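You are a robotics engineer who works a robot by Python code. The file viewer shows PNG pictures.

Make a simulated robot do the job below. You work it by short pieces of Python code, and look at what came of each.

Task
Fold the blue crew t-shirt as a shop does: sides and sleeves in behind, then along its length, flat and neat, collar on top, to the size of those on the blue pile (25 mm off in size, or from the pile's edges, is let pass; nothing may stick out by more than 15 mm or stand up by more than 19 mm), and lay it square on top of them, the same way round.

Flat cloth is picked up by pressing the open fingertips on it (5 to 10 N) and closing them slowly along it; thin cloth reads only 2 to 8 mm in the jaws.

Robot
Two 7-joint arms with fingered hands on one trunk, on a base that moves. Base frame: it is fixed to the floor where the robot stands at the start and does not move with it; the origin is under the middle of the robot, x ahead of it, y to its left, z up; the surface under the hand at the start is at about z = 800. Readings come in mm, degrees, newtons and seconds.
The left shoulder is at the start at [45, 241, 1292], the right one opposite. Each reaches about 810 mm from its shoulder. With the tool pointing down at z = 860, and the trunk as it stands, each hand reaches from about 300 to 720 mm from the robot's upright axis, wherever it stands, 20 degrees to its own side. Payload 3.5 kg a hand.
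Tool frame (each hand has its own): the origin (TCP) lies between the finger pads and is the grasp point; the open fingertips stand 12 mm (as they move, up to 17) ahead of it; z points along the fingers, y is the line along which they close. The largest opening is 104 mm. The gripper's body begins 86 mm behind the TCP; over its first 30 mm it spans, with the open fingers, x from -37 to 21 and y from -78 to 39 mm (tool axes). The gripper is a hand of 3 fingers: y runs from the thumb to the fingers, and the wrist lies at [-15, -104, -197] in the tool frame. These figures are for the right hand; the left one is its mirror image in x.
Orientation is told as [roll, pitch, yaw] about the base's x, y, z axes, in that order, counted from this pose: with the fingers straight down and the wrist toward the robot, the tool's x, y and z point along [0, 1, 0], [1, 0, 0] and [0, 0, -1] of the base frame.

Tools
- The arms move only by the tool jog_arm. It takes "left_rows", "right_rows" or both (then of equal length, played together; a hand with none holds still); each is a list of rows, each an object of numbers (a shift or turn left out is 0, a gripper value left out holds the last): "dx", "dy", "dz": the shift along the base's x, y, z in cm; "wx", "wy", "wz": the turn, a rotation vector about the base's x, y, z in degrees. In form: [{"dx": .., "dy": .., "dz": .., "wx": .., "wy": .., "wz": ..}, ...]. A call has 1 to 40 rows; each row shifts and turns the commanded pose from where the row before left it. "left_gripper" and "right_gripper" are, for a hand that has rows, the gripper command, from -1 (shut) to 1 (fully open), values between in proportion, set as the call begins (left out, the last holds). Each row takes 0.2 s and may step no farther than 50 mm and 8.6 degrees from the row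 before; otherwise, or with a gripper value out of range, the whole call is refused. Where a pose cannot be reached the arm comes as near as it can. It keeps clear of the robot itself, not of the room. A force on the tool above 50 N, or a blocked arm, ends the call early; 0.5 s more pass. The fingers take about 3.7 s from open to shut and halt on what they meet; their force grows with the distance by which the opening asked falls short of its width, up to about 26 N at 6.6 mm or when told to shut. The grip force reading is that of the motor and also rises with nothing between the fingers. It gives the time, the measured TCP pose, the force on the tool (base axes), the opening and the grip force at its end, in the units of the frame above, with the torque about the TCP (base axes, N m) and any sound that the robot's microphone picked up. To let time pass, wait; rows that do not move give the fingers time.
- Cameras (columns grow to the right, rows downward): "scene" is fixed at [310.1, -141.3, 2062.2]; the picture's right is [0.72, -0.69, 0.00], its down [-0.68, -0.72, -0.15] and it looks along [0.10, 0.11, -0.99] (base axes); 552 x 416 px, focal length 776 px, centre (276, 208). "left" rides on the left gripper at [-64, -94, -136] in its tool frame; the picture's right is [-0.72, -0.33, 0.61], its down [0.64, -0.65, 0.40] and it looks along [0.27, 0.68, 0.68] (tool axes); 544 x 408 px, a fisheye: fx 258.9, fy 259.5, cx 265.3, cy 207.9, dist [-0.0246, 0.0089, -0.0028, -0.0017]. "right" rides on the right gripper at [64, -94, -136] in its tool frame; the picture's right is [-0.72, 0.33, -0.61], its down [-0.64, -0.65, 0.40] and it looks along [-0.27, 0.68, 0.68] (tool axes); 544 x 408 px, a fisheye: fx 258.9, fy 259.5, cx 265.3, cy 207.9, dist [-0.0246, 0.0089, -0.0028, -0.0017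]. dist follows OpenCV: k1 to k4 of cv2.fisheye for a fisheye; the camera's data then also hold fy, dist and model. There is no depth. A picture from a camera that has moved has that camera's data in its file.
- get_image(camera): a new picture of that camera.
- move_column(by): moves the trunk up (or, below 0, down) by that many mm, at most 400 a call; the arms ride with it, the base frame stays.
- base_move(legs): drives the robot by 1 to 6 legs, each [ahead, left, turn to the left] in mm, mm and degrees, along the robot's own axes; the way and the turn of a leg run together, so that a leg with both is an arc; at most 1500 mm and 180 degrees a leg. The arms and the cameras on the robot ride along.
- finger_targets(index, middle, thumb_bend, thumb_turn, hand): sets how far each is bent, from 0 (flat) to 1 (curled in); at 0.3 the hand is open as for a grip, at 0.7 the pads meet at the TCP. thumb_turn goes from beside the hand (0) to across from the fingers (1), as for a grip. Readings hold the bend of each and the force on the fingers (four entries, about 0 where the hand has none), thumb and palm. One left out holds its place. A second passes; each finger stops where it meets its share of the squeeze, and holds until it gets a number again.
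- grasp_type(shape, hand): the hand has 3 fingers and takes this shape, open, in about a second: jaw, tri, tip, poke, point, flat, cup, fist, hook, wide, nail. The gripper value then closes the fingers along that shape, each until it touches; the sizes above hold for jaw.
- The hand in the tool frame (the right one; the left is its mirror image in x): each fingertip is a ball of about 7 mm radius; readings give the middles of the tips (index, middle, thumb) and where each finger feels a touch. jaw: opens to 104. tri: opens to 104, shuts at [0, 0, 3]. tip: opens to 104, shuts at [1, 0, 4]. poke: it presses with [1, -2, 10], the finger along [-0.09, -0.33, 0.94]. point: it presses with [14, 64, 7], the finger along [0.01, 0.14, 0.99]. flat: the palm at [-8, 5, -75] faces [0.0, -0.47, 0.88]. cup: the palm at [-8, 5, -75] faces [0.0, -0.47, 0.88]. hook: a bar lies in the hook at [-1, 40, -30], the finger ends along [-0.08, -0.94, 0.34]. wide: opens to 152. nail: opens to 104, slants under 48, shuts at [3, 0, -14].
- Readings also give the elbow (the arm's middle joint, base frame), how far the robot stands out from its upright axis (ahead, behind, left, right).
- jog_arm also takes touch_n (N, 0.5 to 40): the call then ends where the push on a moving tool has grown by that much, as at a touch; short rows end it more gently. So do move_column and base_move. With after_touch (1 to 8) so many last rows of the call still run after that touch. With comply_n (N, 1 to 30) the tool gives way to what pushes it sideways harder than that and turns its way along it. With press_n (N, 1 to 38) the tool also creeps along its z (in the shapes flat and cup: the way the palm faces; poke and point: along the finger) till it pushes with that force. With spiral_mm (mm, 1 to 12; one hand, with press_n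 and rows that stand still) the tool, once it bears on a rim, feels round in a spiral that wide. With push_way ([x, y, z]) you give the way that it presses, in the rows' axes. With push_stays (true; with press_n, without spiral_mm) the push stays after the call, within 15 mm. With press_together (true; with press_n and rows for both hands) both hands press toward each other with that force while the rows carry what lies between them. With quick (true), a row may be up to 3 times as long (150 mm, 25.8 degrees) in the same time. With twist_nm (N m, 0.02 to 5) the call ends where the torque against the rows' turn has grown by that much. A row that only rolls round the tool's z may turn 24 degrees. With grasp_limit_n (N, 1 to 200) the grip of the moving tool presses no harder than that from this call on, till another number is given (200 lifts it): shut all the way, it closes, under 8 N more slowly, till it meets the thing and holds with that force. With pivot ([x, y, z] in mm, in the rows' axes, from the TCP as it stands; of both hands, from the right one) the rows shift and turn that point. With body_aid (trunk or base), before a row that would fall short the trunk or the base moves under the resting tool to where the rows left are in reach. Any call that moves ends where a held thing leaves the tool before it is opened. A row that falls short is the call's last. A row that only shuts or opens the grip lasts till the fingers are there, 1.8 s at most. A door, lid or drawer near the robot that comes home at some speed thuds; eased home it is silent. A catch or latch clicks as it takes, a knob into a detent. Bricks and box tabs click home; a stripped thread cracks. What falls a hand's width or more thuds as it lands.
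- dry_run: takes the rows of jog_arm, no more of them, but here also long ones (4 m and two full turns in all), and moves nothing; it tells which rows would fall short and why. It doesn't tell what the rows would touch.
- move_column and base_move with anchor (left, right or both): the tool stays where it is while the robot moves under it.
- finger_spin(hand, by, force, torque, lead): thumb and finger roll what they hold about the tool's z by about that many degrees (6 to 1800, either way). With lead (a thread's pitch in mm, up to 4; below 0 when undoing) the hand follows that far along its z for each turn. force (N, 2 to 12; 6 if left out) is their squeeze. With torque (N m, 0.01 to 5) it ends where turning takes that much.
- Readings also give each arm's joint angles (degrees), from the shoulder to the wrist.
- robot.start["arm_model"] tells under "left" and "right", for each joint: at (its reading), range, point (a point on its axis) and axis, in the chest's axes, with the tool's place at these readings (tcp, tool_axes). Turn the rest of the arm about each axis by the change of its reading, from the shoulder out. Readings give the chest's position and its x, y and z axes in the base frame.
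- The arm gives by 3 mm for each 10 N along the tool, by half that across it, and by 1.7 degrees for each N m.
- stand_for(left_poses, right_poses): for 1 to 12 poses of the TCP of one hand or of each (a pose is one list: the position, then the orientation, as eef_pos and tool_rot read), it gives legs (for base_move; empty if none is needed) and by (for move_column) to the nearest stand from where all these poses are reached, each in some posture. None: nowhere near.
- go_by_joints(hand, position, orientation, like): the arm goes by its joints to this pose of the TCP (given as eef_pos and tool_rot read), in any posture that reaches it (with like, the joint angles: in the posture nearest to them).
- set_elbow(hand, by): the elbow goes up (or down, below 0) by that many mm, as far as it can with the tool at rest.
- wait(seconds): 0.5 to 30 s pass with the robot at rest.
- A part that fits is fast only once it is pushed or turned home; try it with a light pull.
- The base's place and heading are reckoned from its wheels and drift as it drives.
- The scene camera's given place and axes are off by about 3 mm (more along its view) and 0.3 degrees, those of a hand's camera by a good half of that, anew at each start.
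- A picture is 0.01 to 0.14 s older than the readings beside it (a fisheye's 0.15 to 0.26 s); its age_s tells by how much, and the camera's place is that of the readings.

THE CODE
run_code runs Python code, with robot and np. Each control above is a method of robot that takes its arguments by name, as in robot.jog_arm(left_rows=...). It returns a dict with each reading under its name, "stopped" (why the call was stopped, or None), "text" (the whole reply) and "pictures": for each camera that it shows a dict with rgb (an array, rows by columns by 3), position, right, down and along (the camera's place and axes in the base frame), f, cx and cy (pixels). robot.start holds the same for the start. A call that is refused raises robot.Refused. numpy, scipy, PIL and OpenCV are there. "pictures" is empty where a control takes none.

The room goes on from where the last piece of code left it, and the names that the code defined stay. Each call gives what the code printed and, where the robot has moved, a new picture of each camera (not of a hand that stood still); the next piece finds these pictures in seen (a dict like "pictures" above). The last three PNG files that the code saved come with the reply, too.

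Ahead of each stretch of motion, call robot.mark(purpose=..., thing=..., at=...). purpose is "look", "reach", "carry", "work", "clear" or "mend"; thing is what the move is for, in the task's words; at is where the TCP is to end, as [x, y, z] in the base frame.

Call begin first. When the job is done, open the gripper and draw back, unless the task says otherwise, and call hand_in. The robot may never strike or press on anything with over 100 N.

Request:
begin()

```text
The code runs in /workdir/runs/start0.
time: 0.0
left_eef_pos: [439.7, 59.4, 1202.7]
left_tool_rot: [0.0, 0.0, 0.0]
left_contact_force: [0.0, 0.0, 0.0]
left_wrist_torque: [0.0, 0.0, 0.0]
left_gripper_width: 103.7
left_grasp_force: 0.2
left_shape: jaw
left_bend: [0.3, 0.3, 0.3, 0.97]
left_finger forces: [0.0, 0.0, 0.0, 0.0, 0.0, 0.0]
left_fingertips: [[-5.5, 58.3, 3.4], [11.2, 59.0, 4.2], [0.3, -58.7, 2.6]]
left_joint angles: [105.2, 26.5, -80.2, 117.2, 68.5, -98.3, 87.1]
left_elbow: [321.0, 350.0, 1352.0]
right_eef_pos: [361.7, -191.8, 993.0]
right_tool_rot: [0.0, 0.0, 0.1]
right_contact_force: [0.0, 0.0, 0.0]
right_wrist_torque: [0.0, 0.0, 0.0]
right_gripper_width: 103.7
right_grasp_force: 0.1
right_shape: jaw
right_bend: [0.3, 0.3, 0.3, 0.97]
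right_finger forces: [0.1, 0.1, 0.1, 0.1, 0.0, 0.0]
right_fingertips: [[5.7, 58.4, 2.8], [-10.7, 59.2, 4.6], [0.5, -58.7, 1.8]]
right_joint angles: [4.5, 10.8, -13.9, 143.3, 0.2, -105.6, 17.5]
right_elbow: [76.0, -290.0, 995.0]
trunk travel left (down, up): [-387.0, 367.0]
robot x, y, heading: [5.3, 0.3, -0.1]
stands out: [520.0, 240.0, 410.0, 350.0]
chest position: [24.6, -0.0, 1293.2]
chest axes: [[0.9977, 0.0, -0.0683], [0.0, 1.0, 0.0], [0.0683, 0.0, 0.9977]]
at 0 s; pictures: scene, right, left
```

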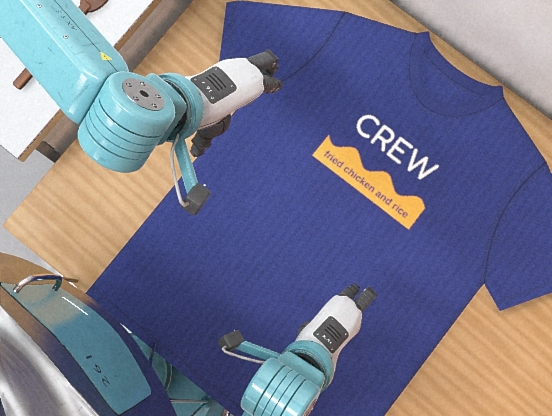

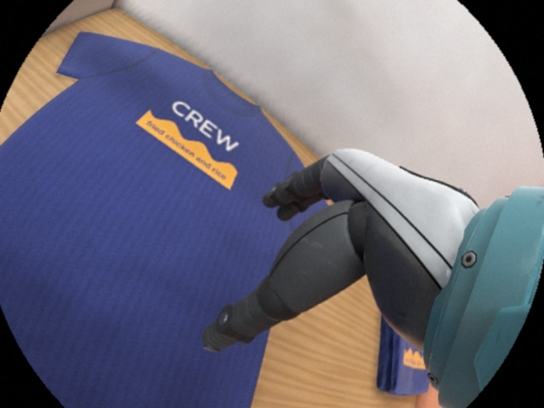

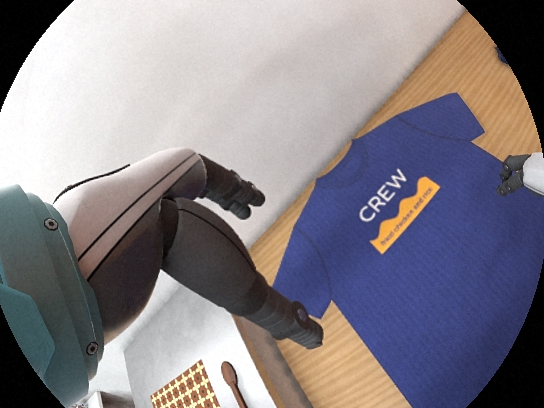

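```python
import numpy as np, cv2, json
from PIL import Image
S=robot.start
print(S.keys())
for k,v in S['pictures'].items():
    print(k,{a:(b if a!='rgb' else b.shape) for a,b in v.items()})
print(json.dumps(S['arm_model'],default=lambda o:np.array(o).tolist())[:4000])
def proj(p,P):
    P=np.asarray(P,float); d=P-np.array(p['position'])
    x=d@np.array(p['right']);y=d@np.array(p['down']);z=d@np.array(p['along'])
    if p.get('dist') is not None and 'fish' in str(p.get('model')):
        r=np.hypot(x,y);th=np.arctan2(r,z);k=p['dist']
        td=th*(1+k[0]*th**2+k[1]*th**4+k[2]*th**6+k[3]*th**8)
        s=td/np.maximum(r,1e-9)
        u=p['cx']+p['f']*x*s; v=p['cy']+p.get('fy',p['f'])*y*s
        u=np.where(th>1.5,-1e4,u)
        return np.stack([u,v],-1)
    return np.stack([p['cx']+p['f']*x/z,p['cy']+p['f']*y/z],-1)
def ray(p,u,v):
    x=(u-p['cx'])/p['f'];y=(v-p['cy'])/p.get('fy',p['f'])
    if p.get('dist') is not None and 'fish' in str(p.get('model')):
        td=np.hypot(x,y);k=p['dist'];th=td
        for i in range(20): th=td/(1+k[0]*th**2+k[1]*th**4+k[2]*th**6+k[3]*th**8)
        s=np.sin(th)/max(td,1e-9); d=np.array([x*s,y*s,np.cos(th)])
    else: d=np.array([x,y,1.])
    d=d[0]*np.array(p['right'])+d[1]*np.array(p['down'])+d[2]*np.array(p['along'])
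    return d/np.linalg.norm(d)
def bp(p,u,v,z=800):
    d=ray(p,u,v);o=np.array(p['position']);return o+d*(z-o[2])/d[2]
def ortho(p,x0=100,x1=1000,y0=-900,y1=700,z=800,s=1.5,grid=100,name=None):
    xs=np.arange(x1,x0,-s);ys=np.arange(y1,y0,-s)
    X,Y=np.meshgrid(xs,ys,indexing='ij')
    uv=proj(p,np.stack([X,Y,np.full_like(X,z)],-1)).astype(np.float32)
    im=cv2.remap(np.ascontiguousarray(p['rgb']),uv[...,0],uv[...,1],cv2.INTER_CUBIC)
    if grid:
        ov=im.copy()
        for x in range(int(np.ceil(x0/grid)*grid),int(x1),grid):
            r=int((x1-x)/s);cv2.line(ov,(0,r),(im.shape[1],r),(0,255,0),1)
        for y in range(int(np.ceil(y0/grid)*grid),int(y1),grid):
            c=int((y1-y)/s);cv2.line(ov,(c,0),(c,im.shape[0]),(0,255,0),1)
        im=cv2.addWeighted(im,0.7,ov,0.3,0)
        for x in range(int(np.ceil(x0/grid)*grid),int(x1),grid):
            r=int((x1-x)/s);cv2.putText(im,str(x),(2,r-2),0,0.4,(255,0,0),1)
        for y in range(int(np.ceil(y0/grid)*grid),int(y1),grid):
            c=int((y1-y)/s);cv2.putText(im,str(y),(c+2,12),0,0.4,(255,0,0),1)
    if name: Image.fromarray(im).save(name)
    return im
P0=S['pictures']
for k in P0: ortho(P0[k],0,1100,-1100,800,name=f'o_{k}.png')
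```

```text
dict_keys(['stopped', 'text', 'time', 'left_eef_pos', 'left_tool_rot', 'left_contact_force', 'left_wrist_torque', 'left_gripper_width', 'left_grasp_force', 'left_shape', 'left_bend', 'left_finger forces', 'left_fingertips', 'left_joint angles', 'left_elbow', 'right_eef_pos', 'right_tool_rot', 'right_contact_force', 'right_wrist_torque', 'right_gripper_width', 'right_grasp_force', 'right_shape', 'right_bend', 'right_finger forces', 'right_fingertips', 'right_joint angles', 'right_elbow', 'trunk travel left (down, up)', 'robot x, y, heading', 'stands out', 'chest position', 'chest axes', 'pictures', 'arm_model'])
scene {'position': array([ 310.1, -141.3, 2062.2]), 'right': array([ 0.7236, -0.6902,  0.    ]), 'down': array([-0.6825, -0.7155, -0.1491]), 'along': array([ 0.1029,  0.1079, -0.9888]), 'f': 776.3, 'cx': 276.0, 'cy': 208.0, 'age_s': 0.072, 'rgb': (416, 552, 3)}
right {'position': array([ 267.4, -127.9, 1128.8]), 'right': array([ 0.3269, -0.7183,  0.614 ]), 'down': array([-0.6531, -0.6414, -0.4026]), 'along': array([ 0.6831, -0.2694, -0.6788]), 'f': 258.9, 'cx': 265.3, 'cy': 207.9, 'fy': 259.5, 'dist': array([-0.0246,  0.0089, -0.0028, -0.0017]), 'model': 'fisheye', 'age_s': 0.187, 'rgb': (408, 544, 3)}
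left {'position': array([ 346.5,   -5.2, 1337.9]), 'right': array([-0.3272, -0.7194, -0.6128]), 'down': array([-0.6528,  0.6409, -0.4038]), 'along': array([ 0.6831,  0.2679, -0.6793]), 'f': 258.9, 'cx': 265.3, 'cy': 207.9, 'fy': 259.5, 'dist': array([-0.0246,  0.0089, -0.0028, -0.0017]), 'model': 'fisheye', 'age_s': 0.188, 'rgb': (408, 544, 3)}
{"left": {"at": [105.2, 26.51, -80.24, 117.16, 68.53, -98.27, 87.15], "range": [[-66.0, 170.0], [-23.0, 147.0], [-147.0, 147.0], [2.0, 144.0], [-164.0, 164.0], [-115.0, 115.0], [-172.0, 172.0]], "point": [[20.0, 173.5, 0.0], [20.0, 240.5, 0.0], [98.1, 280.9, 21.2], [291.4, 349.8, 78.8], [313.4, 261.6, 101.0], [302.8, 74.5, 127.7], [338.8, 74.5, 86.1]], "axis": [[0.0, -1.0, 0.0], [-0.2621, 0.0, 0.965], [-0.8636, -0.4463, -0.2346], [0.3314, -0.1517, -0.9312], [0.0561, 0.9884, -0.1411], [-0.7552, -0.0504, -0.6535], [-0.6543, -0.0004, 0.7562]], "slides": [false, false, false, false, false, false, false], "tcp": [420.3, 59.4, -62.1], "tool_axes": [[-0.0008, 1.0, -0.0001], [0.9977, 0.0008, 0.0675], [0.0675, 0.0, -0.9977]]}, "right": {"at": [4.51, 10.77, -13.9, 143.28, 0.23, -105.58, 17.49], "range": [[-66.0, 170.0], [-23.0, 147.0], [-147.0, 147.0], [2.0, 144.0], [-164.0, 164.0], [-115.0, 115.0], [-172.0, 172.0]], "point": [[20.0, -173.5, 0.0], [20.0, -240.5, 0.0], [27.0, -257.4, -88.6], [71.2, -290.1, -294.5], [141.1, -262.0, -238.9], [239.3, -206.9, -86.7], [275.3, -206.9, -128.3]], "axis": [[0.0, -1.0, 0.0], [-0.9969, 0.0, -0.0786], [0.0772, -0.1869, -0.9793], [0.2251, -0.9536, 0.1998], [0.5188, 0.2909, 0.8039], [0.2285, -0.9533, 0.1975], [0.6543, 0.0001, -0.7563]], "slides": [false, false, false, false, false, false, false], "tcp": [356.8, -191.8, -276.5], "tool_axes": [[-0.0012, 1.0, -0.0009], [0.9977, 0.0013, 0.0674], [0.0674, -0.0008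, -0.9977]]}}
at 0 s; pictures: o_scene.png, o_right.png, o_left.png
```

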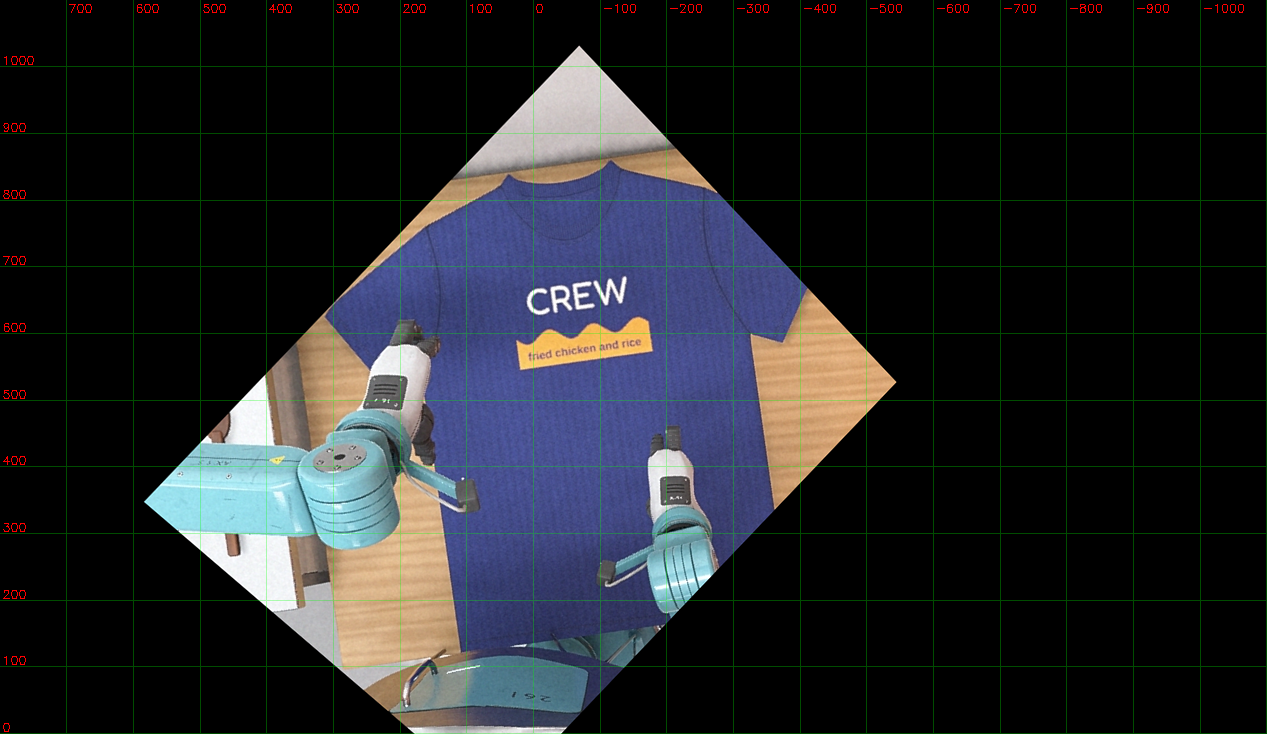

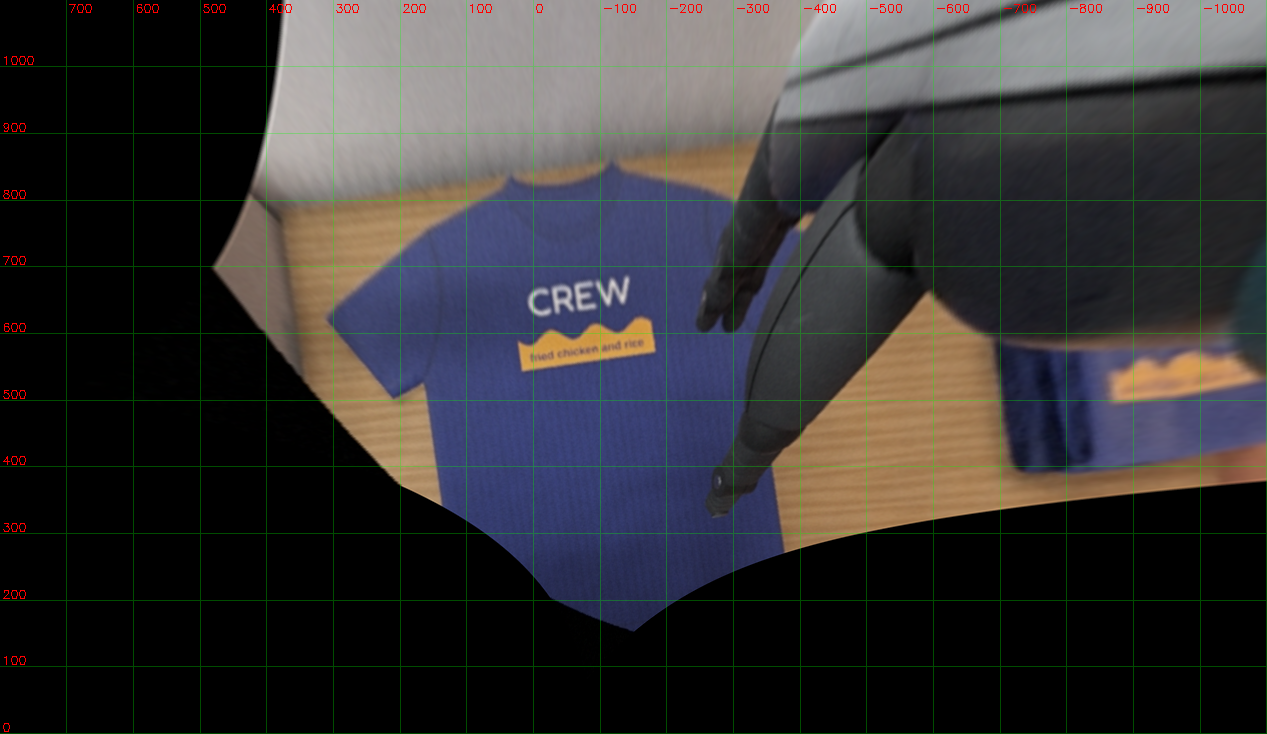

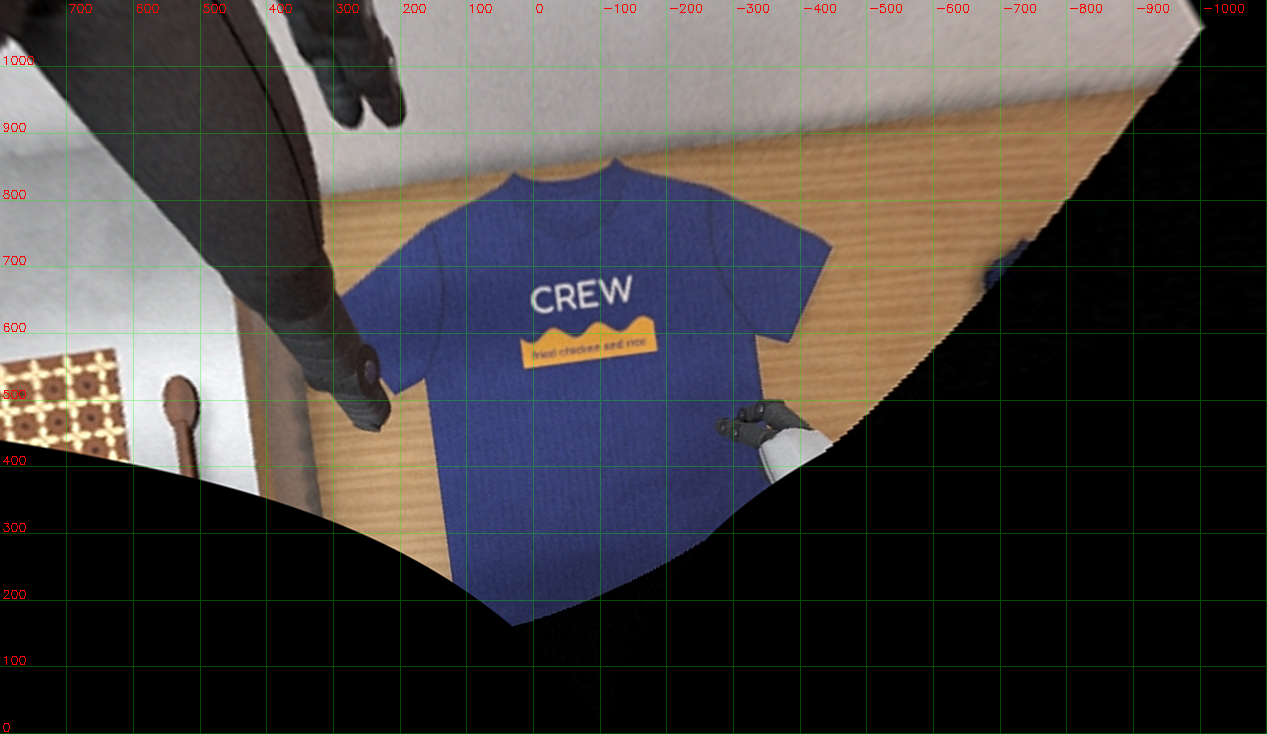

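```python
def big(p,name,box=None,k=2.5):
    im=Image.fromarray(p['rgb'] if isinstance(p,dict) else p)
    if box: im=im.crop(box)
    im=im.resize((int(im.width*k),int(im.height*k)),Image.LANCZOS);im.save(name)
big(P0['scene'],'a.png')
big(P0['right'],'b.png',(330,280,470,408),7)
big(P0['left'],'c.png',k=2.5)
print(S['text'])
print([m for m in dir(robot) if not m.startswith('_')])
import time
```

```text
time: 0.0
left_eef_pos: [439.7, 59.4, 1202.7]
left_tool_rot: [0.0, 0.0, 0.0]
left_contact_force: [0.0, 0.0, 0.0]
left_wrist_torque: [0.0, 0.0, 0.0]
left_gripper_width: 103.7
left_grasp_force: 0.2
left_shape: jaw
left_bend: [0.3, 0.3, 0.3, 0.97]
left_finger forces: [0.0, 0.0, 0.0, 0.0, 0.0, 0.0]
left_fingertips: [[-5.5, 58.3, 3.4], [11.2, 59.0, 4.2], [0.3, -58.7, 2.6]]
left_joint angles: [105.2, 26.5, -80.2, 117.2, 68.5, -98.3, 87.1]
left_elbow: [321.0, 350.0, 1352.0]
right_eef_pos: [361.7, -191.8, 993.0]
right_tool_rot: [0.0, 0.0, 0.1]
right_contact_force: [0.0, 0.0, 0.0]
right_wrist_torque: [0.0, 0.0, 0.0]
right_gripper_width: 103.7
right_grasp_force: 0.1
right_shape: jaw
right_bend: [0.3, 0.3, 0.3, 0.97]
right_finger forces: [0.1, 0.1, 0.1, 0.1, 0.0, 0.0]
right_fingertips: [[5.7, 58.4, 2.8], [-10.7, 59.2, 4.6], [0.5, -58.7, 1.8]]
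right_joint angles: [4.5, 10.8, -13.9, 143.3, 0.2, -105.6, 17.5]
right_elbow: [76.0, -290.0, 995.0]
trunk travel left (down, up): [-387.0, 367.0]
robot x, y, heading: [5.3, 0.3, -0.1]
stands out: [520.0, 240.0, 410.0, 350.0]
chest position: [24.6, -0.0, 1293.2]
chest axes: [[0.9977, 0.0, -0.0683], [0.0, 1.0, 0.0], [0.0683, 0.0, 0.9977]]
['Refused', 'start']
at 0 s; pictures: a.png, b.png, c.png
```

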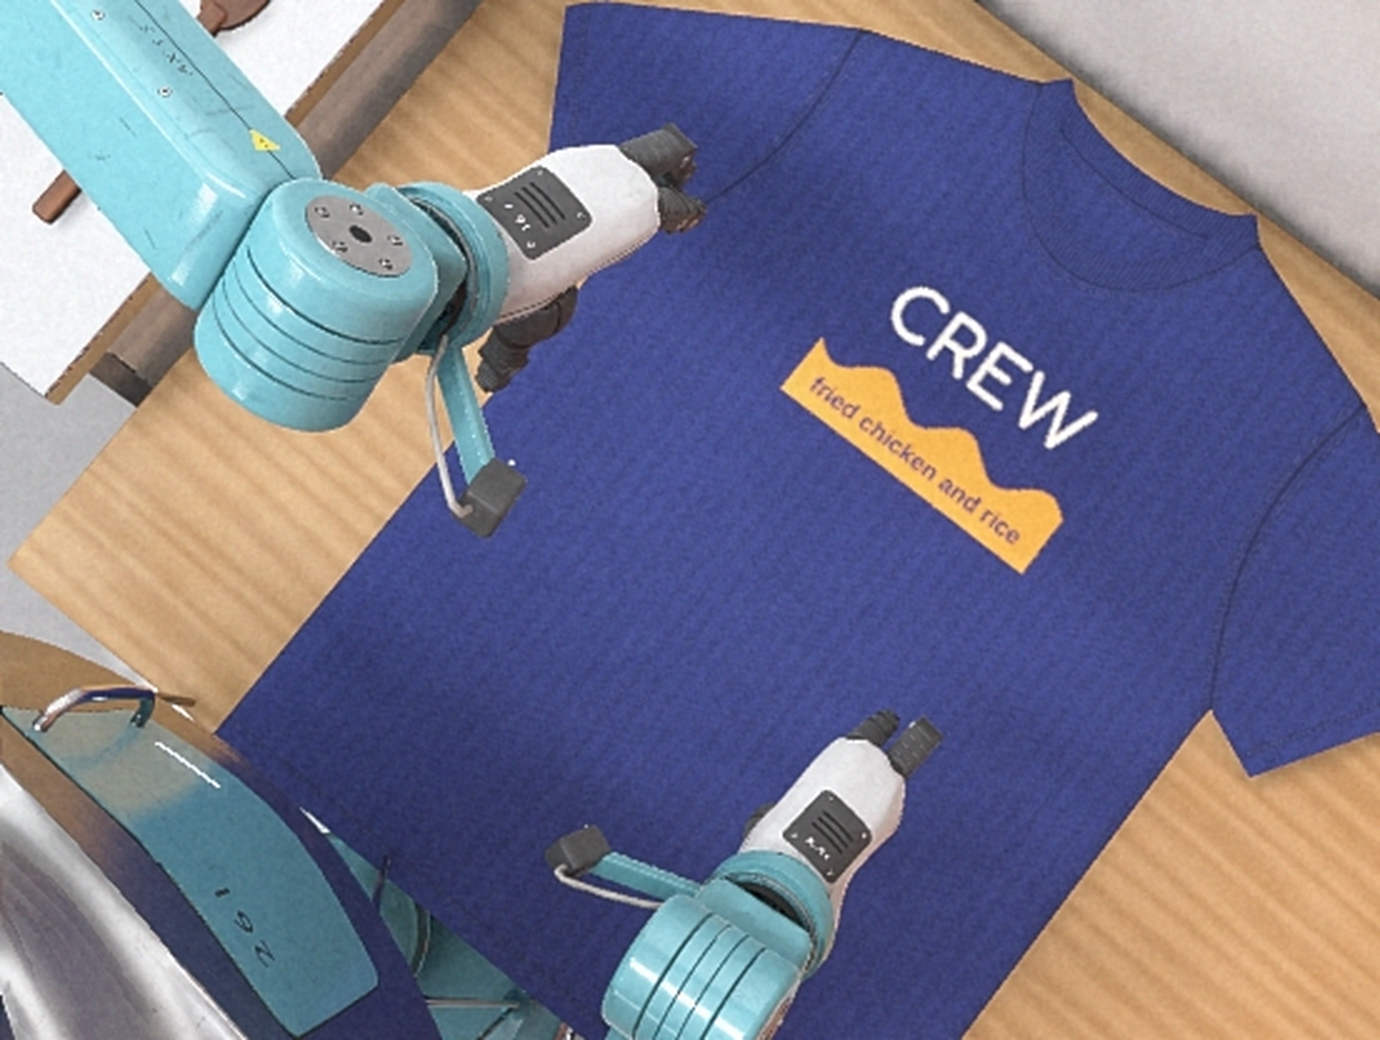

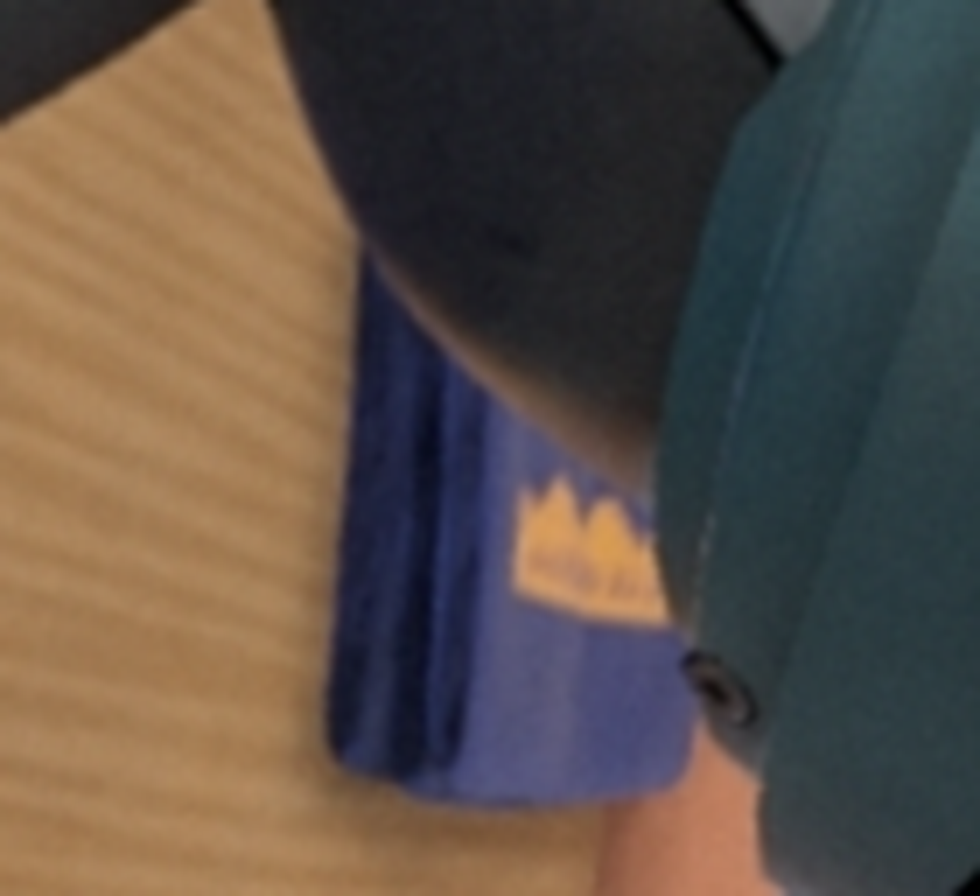

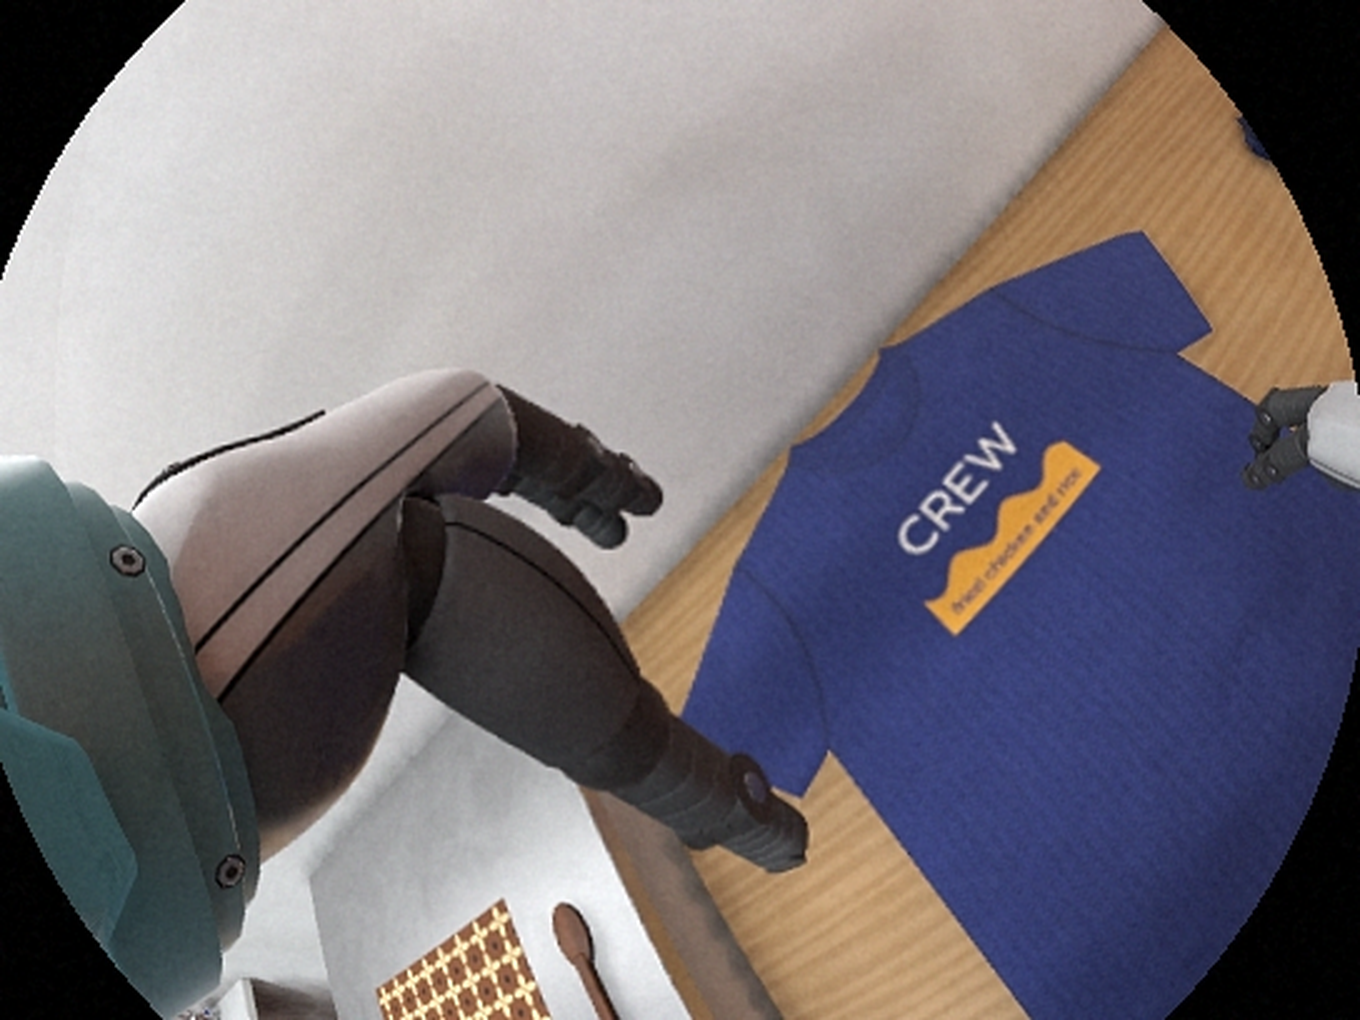

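```python
from scipy.spatial.transform import Rotation as Rot
TH=np.radians(7.5)
def T2B(u,v,z=800): return np.array([u*np.cos(TH)-v*np.sin(TH),u*np.sin(TH)+v*np.cos(TH),z])
def B2T(p): return np.array([p[0]*np.cos(TH)+p[1]*np.sin(TH),-p[0]*np.sin(TH)+p[1]*np.cos(TH),p[2]])
R0=np.array([[0,1,0],[1,0,0],[0,0,-1.]]).T
def Rtool(rpy): return Rot.from_euler('xyz',rpy,degrees=True).as_matrix()@R0
def rpy(R): return Rot.from_matrix(R@R0.T).as_euler('xyz',degrees=True)
for L,R in [([775,-28,-90],[165,-28,90]),([165,-28,-90],[775,-28,90]),([775,-280,-90],[165,-280,90]),([165,-280,-90],[775,-280,90]),([775,-154,0],[165,-154,90]),([700,-154,-90],[165,-154,90])]:
    lp=list(T2B(L[0],L[1],810))+[0,0,L[2]+7.5]; rp=list(T2B(R[0],R[1],810))+[0,0,R[2]+7.5]
    try:
        r=robot.stand_for(left_poses=[lp],right_poses=[rp]); print(L,R,r['text'])
    except Exception as e: print(L,R,e)
for u in (650,700,750,775,800):
  for yaw in (0,45,90):
    r=robot.stand_for(right_poses=[list(T2B(u,-280,810))+[0,0,yaw+7.5]]); print(u,yaw,r['text'])
import shutil,os,importlib.util
print([ (t,shutil.which(t)) for t in ('gcc','cc','g++','clang','tcc')],os.cpu_count())
print([(m,importlib.util.find_spec(m) is not None) for m in ('numba','matplotlib','cffi','torch','jax')])
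```

```text
[775, -28, -90] [165, -28, 90] legs: None
by: None
[165, -28, -90] [775, -28, 90] legs: None
by: None
[775, -280, -90] [165, -280, 90] legs: [[0.0, -75.0, 0.0], [0.0, 0.0, -60.0]]
by: -200.0
[165, -280, -90] [775, -280, 90] legs: None
by: None
[775, -154, 0] [165, -154, 90] legs: [[0.0, -75.0, 0.0], [0.0, 0.0, -60.0]]
by: -100.0
[700, -154, -90] [165, -154, 90] legs: [[0.0, 0.0, -60.0]]
by: -100.0
650 0 legs: []
by: -300.0
650 45 legs: []
by: -300.0
650 90 legs: [[75.0, -150.0, 0.0], [0.0, 0.0, 30.0]]
by: -100.0
700 0 legs: []
by: -300.0
700 45 legs: [[75.0, -150.0, 0.0], [0.0, 0.0, 30.0]]
by: -100.0
700 90 legs: [[75.0, -300.0, 0.0], [0.0, 0.0, 60.0]]
by: -100.0
750 0 legs: [[75.0, -150.0, 0.0], [0.0, 0.0, 30.0]]
by: -100.0
750 45 legs: [[75.0, -300.0, 0.0], [0.0, 0.0, 60.0]]
by: -100.0
750 90 legs: [[75.0, -300.0, 0.0], [0.0, 0.0, 60.0]]
by: -100.0
775 0 legs: [[0.0, -150.0, 0.0], [0.0, 0.0, 60.0]]
by: -200.0
775 45 legs: [[75.0, -300.0, 0.0], [0.0, 0.0, 60.0]]
by: -100.0
775 90 legs: [[75.0, -300.0, 0.0], [0.0, 0.0, 60.0]]
by: -100.0
800 0 legs: [[0.0, -150.0, 0.0], [0.0, 0.0, 60.0]]
by: -200.0
800 45 legs: [[75.0, -300.0, 0.0], [0.0, 0.0, 60.0]]
by: -100.0
800 90 legs: None
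by: None
[('gcc', None), ('cc', None), ('g++', None), ('clang', None), ('tcc', None)] 2
[('numba', False), ('matplotlib', False), ('cffi', False), ('torch', False), ('jax', False)]
at 0 s; pictures: scene
```

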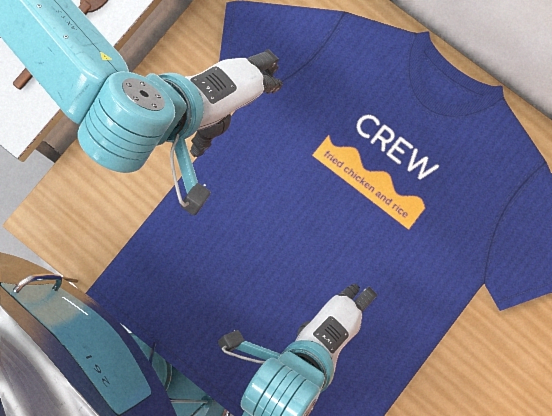

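```python
def orthoT(p,u0=50,u1=900,v0=-650,v1=350,z=800,s=0.8,grid=50,name=None,gain=1.0):
    us=np.arange(u1,u0,-s);vs=np.arange(v1,v0,-s)
    U,V=np.meshgrid(us,vs,indexing='ij')
    X=U*np.cos(TH)-V*np.sin(TH);Y=U*np.sin(TH)+V*np.cos(TH)
    uv=proj(p,np.stack([X,Y,np.full_like(X,z)],-1)).astype(np.float32)
    rgb=np.clip(p['rgb'].astype(float)*gain,0,255).astype(np.uint8)
    im=cv2.remap(rgb,uv[...,0]-0.5,uv[...,1]-0.5,cv2.INTER_CUBIC)
    if grid:
        ov=im.copy()
        for x in range(int(np.ceil(u0/grid)*grid),int(u1),grid):
            r=int(round((u1-x)/s));cv2.line(ov,(0,r),(im.shape[1],r),(0,255,0),1)
        for y in range(int(np.ceil(v0/grid)*grid),int(v1),grid):
            c=int(round((v1-y)/s));cv2.line(ov,(c,0),(c,im.shape[0]),(0,255,0),1)
        im=cv2.addWeighted(im,0.8,ov,0.2,0)
        for x in range(int(np.ceil(u0/grid)*grid),int(u1),grid):
            r=int((u1-x)/s);cv2.putText(im,str(x),(2,r-2),0,0.4,(255,60,60),1)
        for y in range(int(np.ceil(v0/grid)*grid),int(v1),grid):
            c=int((v1-y)/s);cv2.putText(im,str(y),(c+2,12),0,0.4,(255,60,60),1)
    if name: Image.fromarray(im).save(name)
    return im
def avgpic(cam,n=4):
    ps=[]
    for i in range(n):
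        r=robot.get_image(camera=cam); ps.append(r['pictures'][cam])
    p=dict(ps[-1]); p['rgb']=np.mean([q['rgb'] for q in ps],0).round().astype(np.uint8); return p
sc0=avgpic('scene')
orthoT(sc0,name='a.png');orthoT(P0['left'],name='b.png');orthoT(P0['right'],name='c.png')
```

```text
at 0 s; pictures: a.png, b.png, c.png
```

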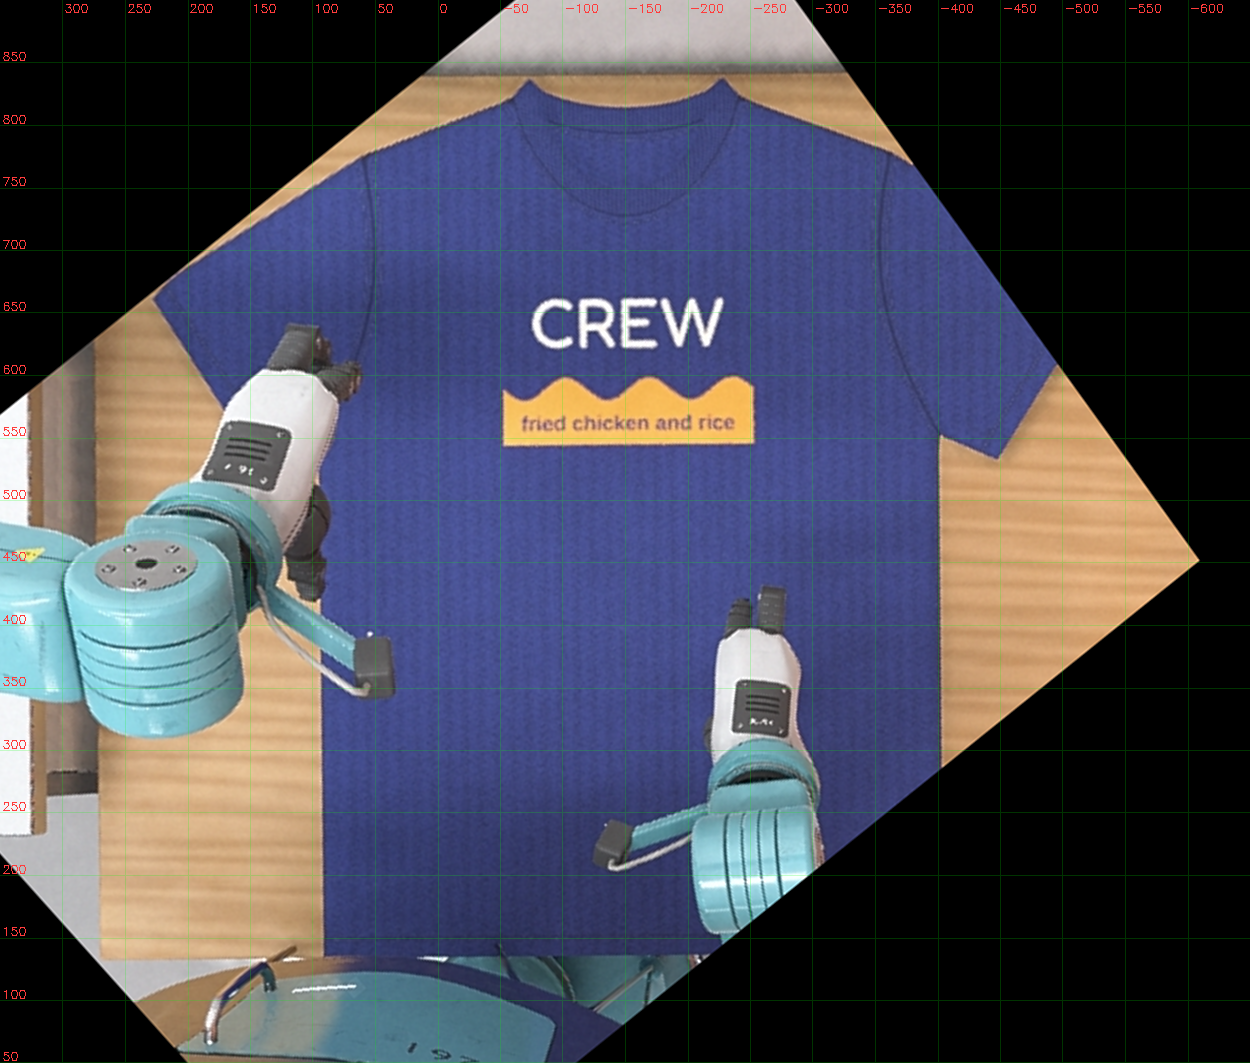

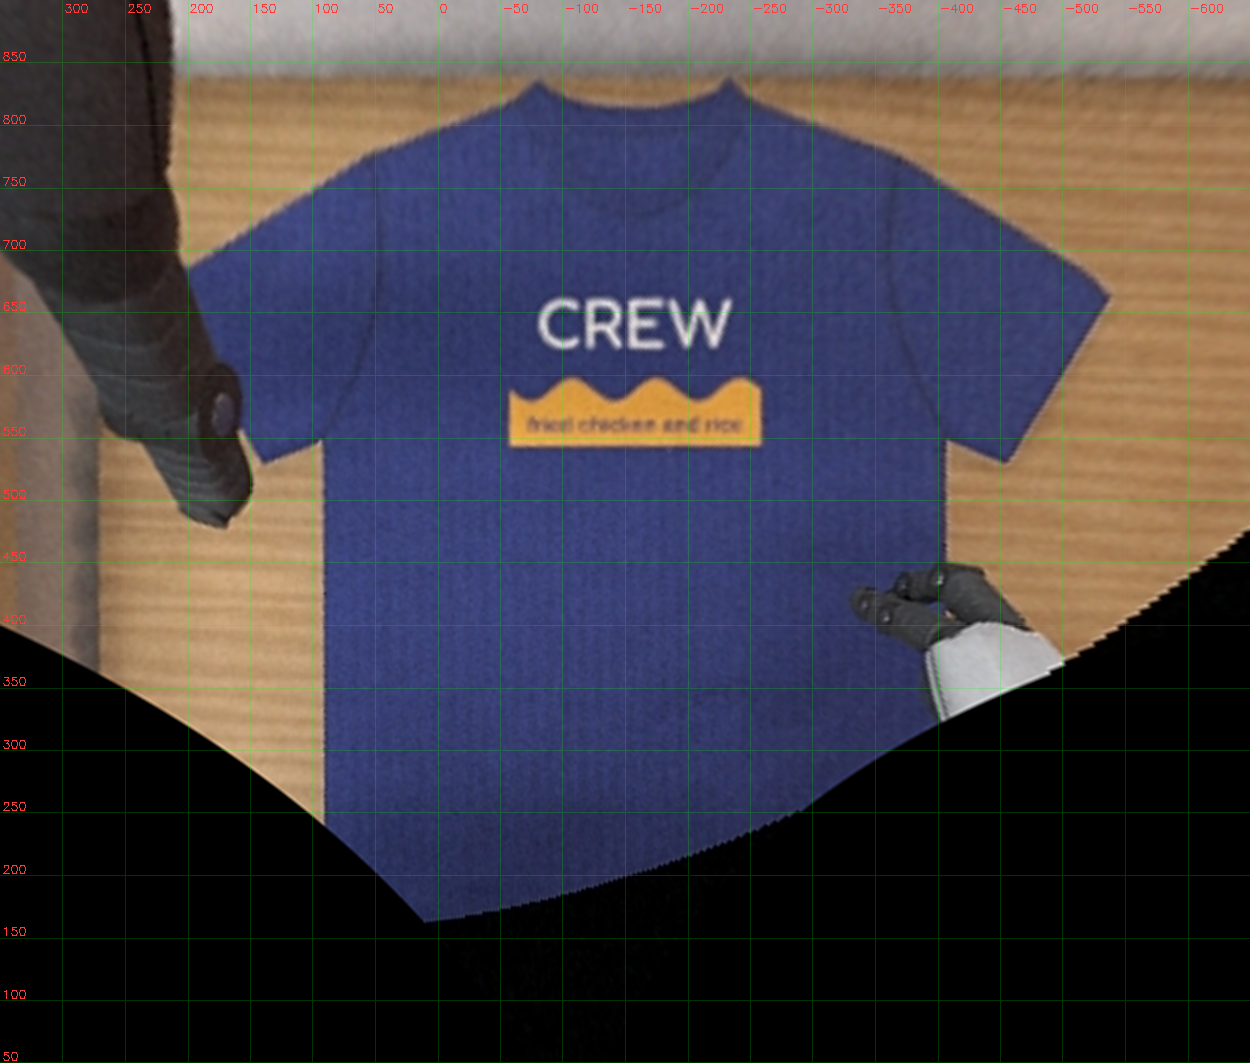

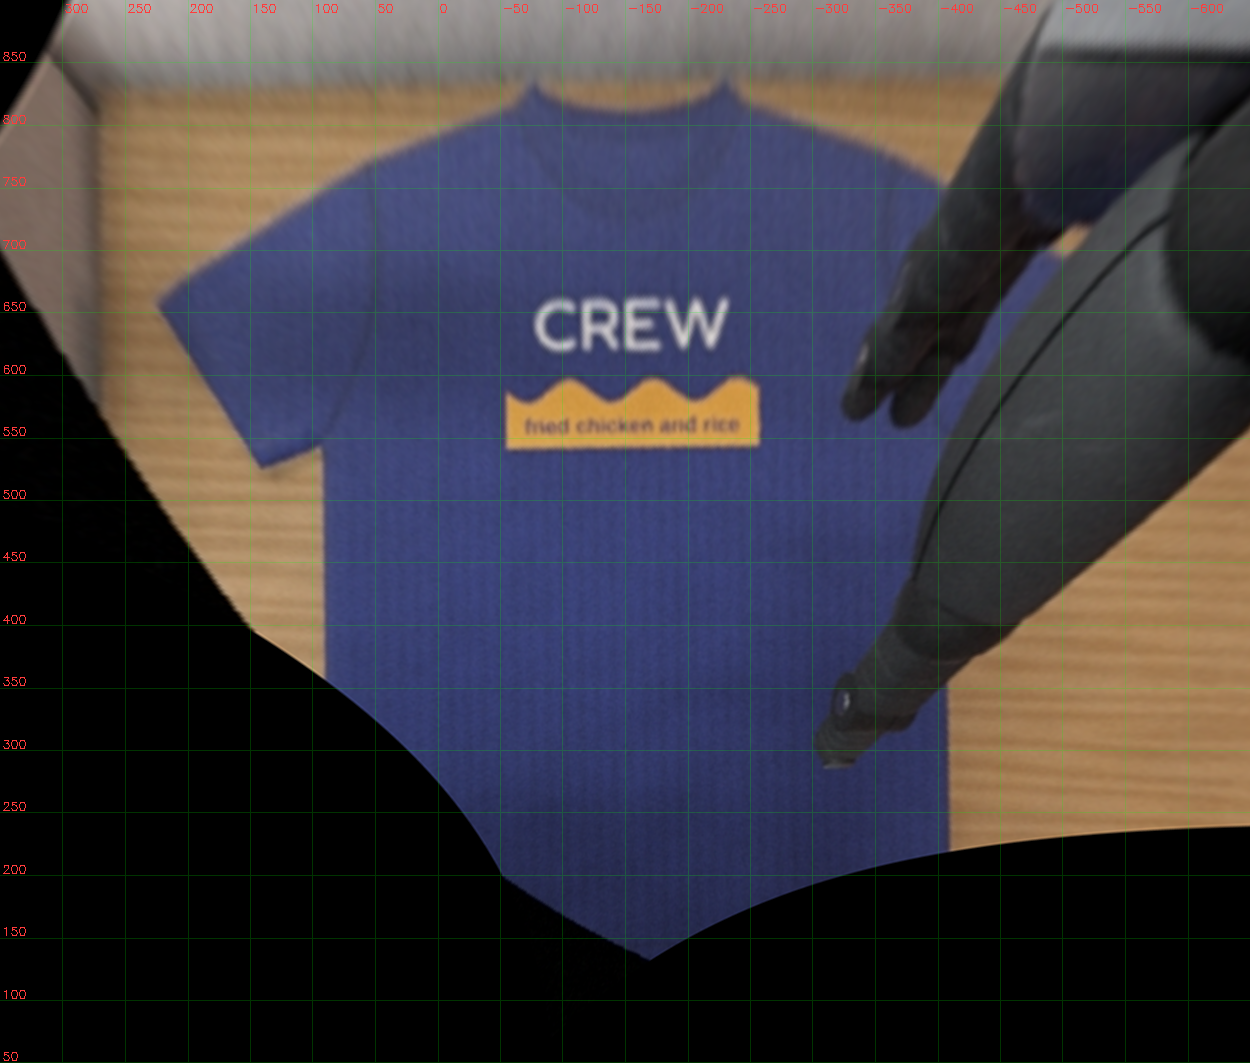

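```python
from scipy.optimize import least_squares
AM=S['arm_model']
def rod(a,t):
    K=np.array([[0,-a[2],a[1]],[a[2],0,-a[0]],[-a[1],a[0],0]]);return np.eye(3)+np.sin(t)*K+(1-np.cos(t))*K@K
AMn={h:{k:np.array(v,float) for k,v in AM[h].items()} for h in AM}
def fk(h,q):
    m=AMn[h];R=np.eye(3);t=np.zeros(3);pts=[];axs=[]
    for i in range(7):
        a=m['axis'][i]/np.linalg.norm(m['axis'][i]);p=m['point'][i]
        pts.append(R@p+t);axs.append(R@a)
        Ri=rod(a,np.radians(q[i]-m['at'][i]))
        t=R@(p-Ri@p)+t;R=R@Ri
    return R@m['tcp']+t,R@m['tool_axes'].T,np.array(pts),np.array(axs)
def ik(h,p,R,q0,it=60,w=200.):
    lo,hi=AMn[h]['range'].T;q=np.array(q0,float)
    for k in range(it):
        P,Rc,pts,axs=fk(h,q)
        e=np.r_[p-P,w*Rot.from_matrix(R@Rc.T).as_rotvec()]
        if np.linalg.norm(e)<0.3:break
        J=np.vstack([np.cross(axs,P-pts).T,w*axs.T])
        act=np.ones(7)
        for _ in range(3):
            Ja=J*act
            dq=np.degrees(Ja.T@np.linalg.solve(Ja@Ja.T+400*np.eye(6),e))
            bad=((q<=lo+2)&(dq<0))|((q>=hi-2)&(dq>0))
            if not bad.any():break
            act[bad]=0
        dq*=min(1,20/max(1e-9,np.abs(dq).max()))
        q=np.clip(q+dq,lo+2,hi-2)
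    return q,np.linalg.norm(e)
def chestT(ua,va,hd,dz,pitch=3.9):
    Rz=Rot.from_euler('z',hd,degrees=True).as_matrix()
    return np.array([ua,va,0])+Rz@np.array([19.3,0,1293+dz]),Rz@Rot.from_euler('y',pitch,degrees=True).as_matrix()
def RT(yaw,tilt=0,lean=0):
    # table frame; tilt>0: fingers point to +u ; lean>0: fingers point to +v
    return Rot.from_euler('x',lean,degrees=True).as_matrix()@Rot.from_euler('y',-tilt,degrees=True).as_matrix()@Rtool([0,0,yaw])
seeds={h:[AMn[h]['at'],np.array([40,30,-30,80,0,-40,0.]),np.array([60,50,-60,60,40,-40,40.]),np.array([30,10,0,100,0,-60,0.]),np.array([50,60,-20,60,-40,-40,-40.])] for h in AMn}
def best(h,p,R,st):
    c,Rc=chestT(*st);pc=Rc.T@(np.array(p)-c);Rr=Rc.T@R;b=None
    for s in seeds[h]:
        q,e=ik(h,pc,Rr,s)
        if b is None or e<b[1]:b=(q,e)
        if e<1:break
    return b[0],b[1],Rc@fk(h,b[0])[2][3]+c
for h in AMn:
    _,_,pts,_=fk(h,AMn[h]['at']);print(np.linalg.norm(pts[3]-pts[1]),np.linalg.norm(pts[5]-pts[3]), max(np.linalg.norm(fk(h,[0,0,0,e,0,0,0])[2][5]-fk(h,[0,0,0,e,0,0,0])[2][1]) for e in range(2,40)))
t0=time.time()
WP=[(-282,810),(-20,1070),(-28,810),(-290,1070)]
for hd in (-45,-60,-75,-90):
  for ua in (-50,0):
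    for va in (0,100,200):
      for dz in (-200,):
        st=(ua,va,hd,dz)
        el=[best('left',[780,v,z],RT(-90,15),st)[1] for v,z in WP]
        er=[best('right',[160,v,z],RT(-90,0),st)[1] for v,z in WP]
        print(st,np.round(el),np.round(er))
print(time.time()-t0)
```

```text
303.0080691994852 279.84149084794416 582.8498780491102
303.00470293379936 279.9297947700459 582.9321408471004
(-50, 0, -45, -200) [83. 30. 18. 83.] [ 0. 40. 64.  0.]
(-50, 100, -45, -200) [130.  42.  34. 129.] [ 0.  0. 13.  0.]
(-50, 200, -45, -200) [182.  66.  61. 176.] [0. 0. 0. 0.]
(0, 0, -45, -200) [46.  0.  0. 57.] [ 0.  6. 40.  0.]
(0, 100, -45, -200) [93.  7.  0. 97.] [ 0.  0. 24.  0.]
(0, 200, -45, -200) [147.  34.  26. 150.] [0. 0. 9. 0.]
(-50, 0, -60, -200) [41.  6.  0. 50.] [ 0. 74. 60.  0.]
(-50, 100, -60, -200) [78. 12.  0. 86.] [ 0.  9. 31.  0.]
(-50, 200, -60, -200) [131.  32.  21. 131.] [0. 0. 0. 0.]
(0, 0, -60, -200) [ 2.  0.  0. 18.] [ 0. 53. 31.  0.]
(0, 100, -60, -200) [45.  0.  0. 57.] [ 0.  0. 23.  0.]
(0, 200, -60, -200) [95.  0.  0. 98.] [0. 0. 0. 0.]
(-50, 0, -75, -200) [ 7.  0.  0. 23.] [ 0. 51. 54.  0.]
(-50, 100, -75, -200) [44.  0.  0. 54.] [ 0. 49. 47.  0.]
(-50, 200, -75, -200) [84.  8.  0. 93.] [0. 0. 9. 0.]
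(0, 0, -75, -200) [0. 0. 0. 0.] [ 0. 27. 19.  0.]
(0, 100, -75, -200) [ 6.  0.  0. 23.] [ 0. 18. 22.  0.]
(0, 200, -75, -200) [56.  0.  0. 63.] [0. 0. 0. 0.]
(-50, 0, -90, -200) [ 0.  6.  0. 10.] [28. 58. 42. 16.]
(-50, 100, -90, -200) [18.  0.  0. 34.] [14. 32. 51. 15.]
(-50, 200, -90, -200) [62.  1.  0. 66.] [21. 21. 39. 28.]
(0, 0, -90, -200) [0. 0. 0. 0.] [ 0. 31.  1.  0.]
(0, 100, -90, -200) [0. 0. 0. 2.] [ 0.  1. 22.  0.]
(0, 200, -90, -200) [24.  0.  0. 39.] [ 0.  0. 16.  0.]
12.06689715385437
at 0 s; pictures: none, as the robot has not moved
```

```python
RzT=Rot.from_euler('z',TH).as_matrix()
def poseB(p,R): return [float(x) for x in np.r_[T2B(*p),rpy(RzT@R)]]
for uL in (780,810,840):
  for tilt in (0,10,20,30):
    for yr in (-90,):
        r=robot.stand_for(left_poses=[poseB([uL,-282,810],RT(-90,tilt))],right_poses=[poseB([160,-282,810],RT(yr,0))])
        print(uL,tilt,yr,r['legs'],r['by'])
for u in (780,820,860,900,950):
    r=robot.stand_for(left_poses=[poseB([u,-282,810],RT(-90,0))]);print('L',u,r['legs'],r['by'])
    r=robot.stand_for(left_poses=[poseB([u,-282,810],RT(0,0))]);print('L0',u,r['legs'],r['by'])
```

```text
780 0 -90 None None
780 10 -90 None None
780 20 -90 None None
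780 30 -90 [[-75.0, 0.0, 0.0], [0.0, 0.0, -60.0]] -200.0
810 0 -90 None None
810 10 -90 None None
810 20 -90 None None
810 30 -90 None None
840 0 -90 None None
840 10 -90 None None
840 20 -90 None None
840 30 -90 None None
L 780 [[75.0, -300.0, 0.0], [0.0, 0.0, -60.0]] -100.0
L0 780 [[0.0, -75.0, 0.0], [0.0, 0.0, -60.0]] -200.0
L 820 None None
L0 820 [[75.0, -300.0, 0.0], [0.0, 0.0, -60.0]] -100.0
L 860 None None
L0 860 [[75.0, -300.0, 0.0], [0.0, 0.0, -60.0]] -100.0
L 900 None None
L0 900 [[75.0, -300.0, 0.0], [0.0, 0.0, -60.0]] -100.0
L 950 None None
L0 950 None None
at 0 s; pictures: scene
```

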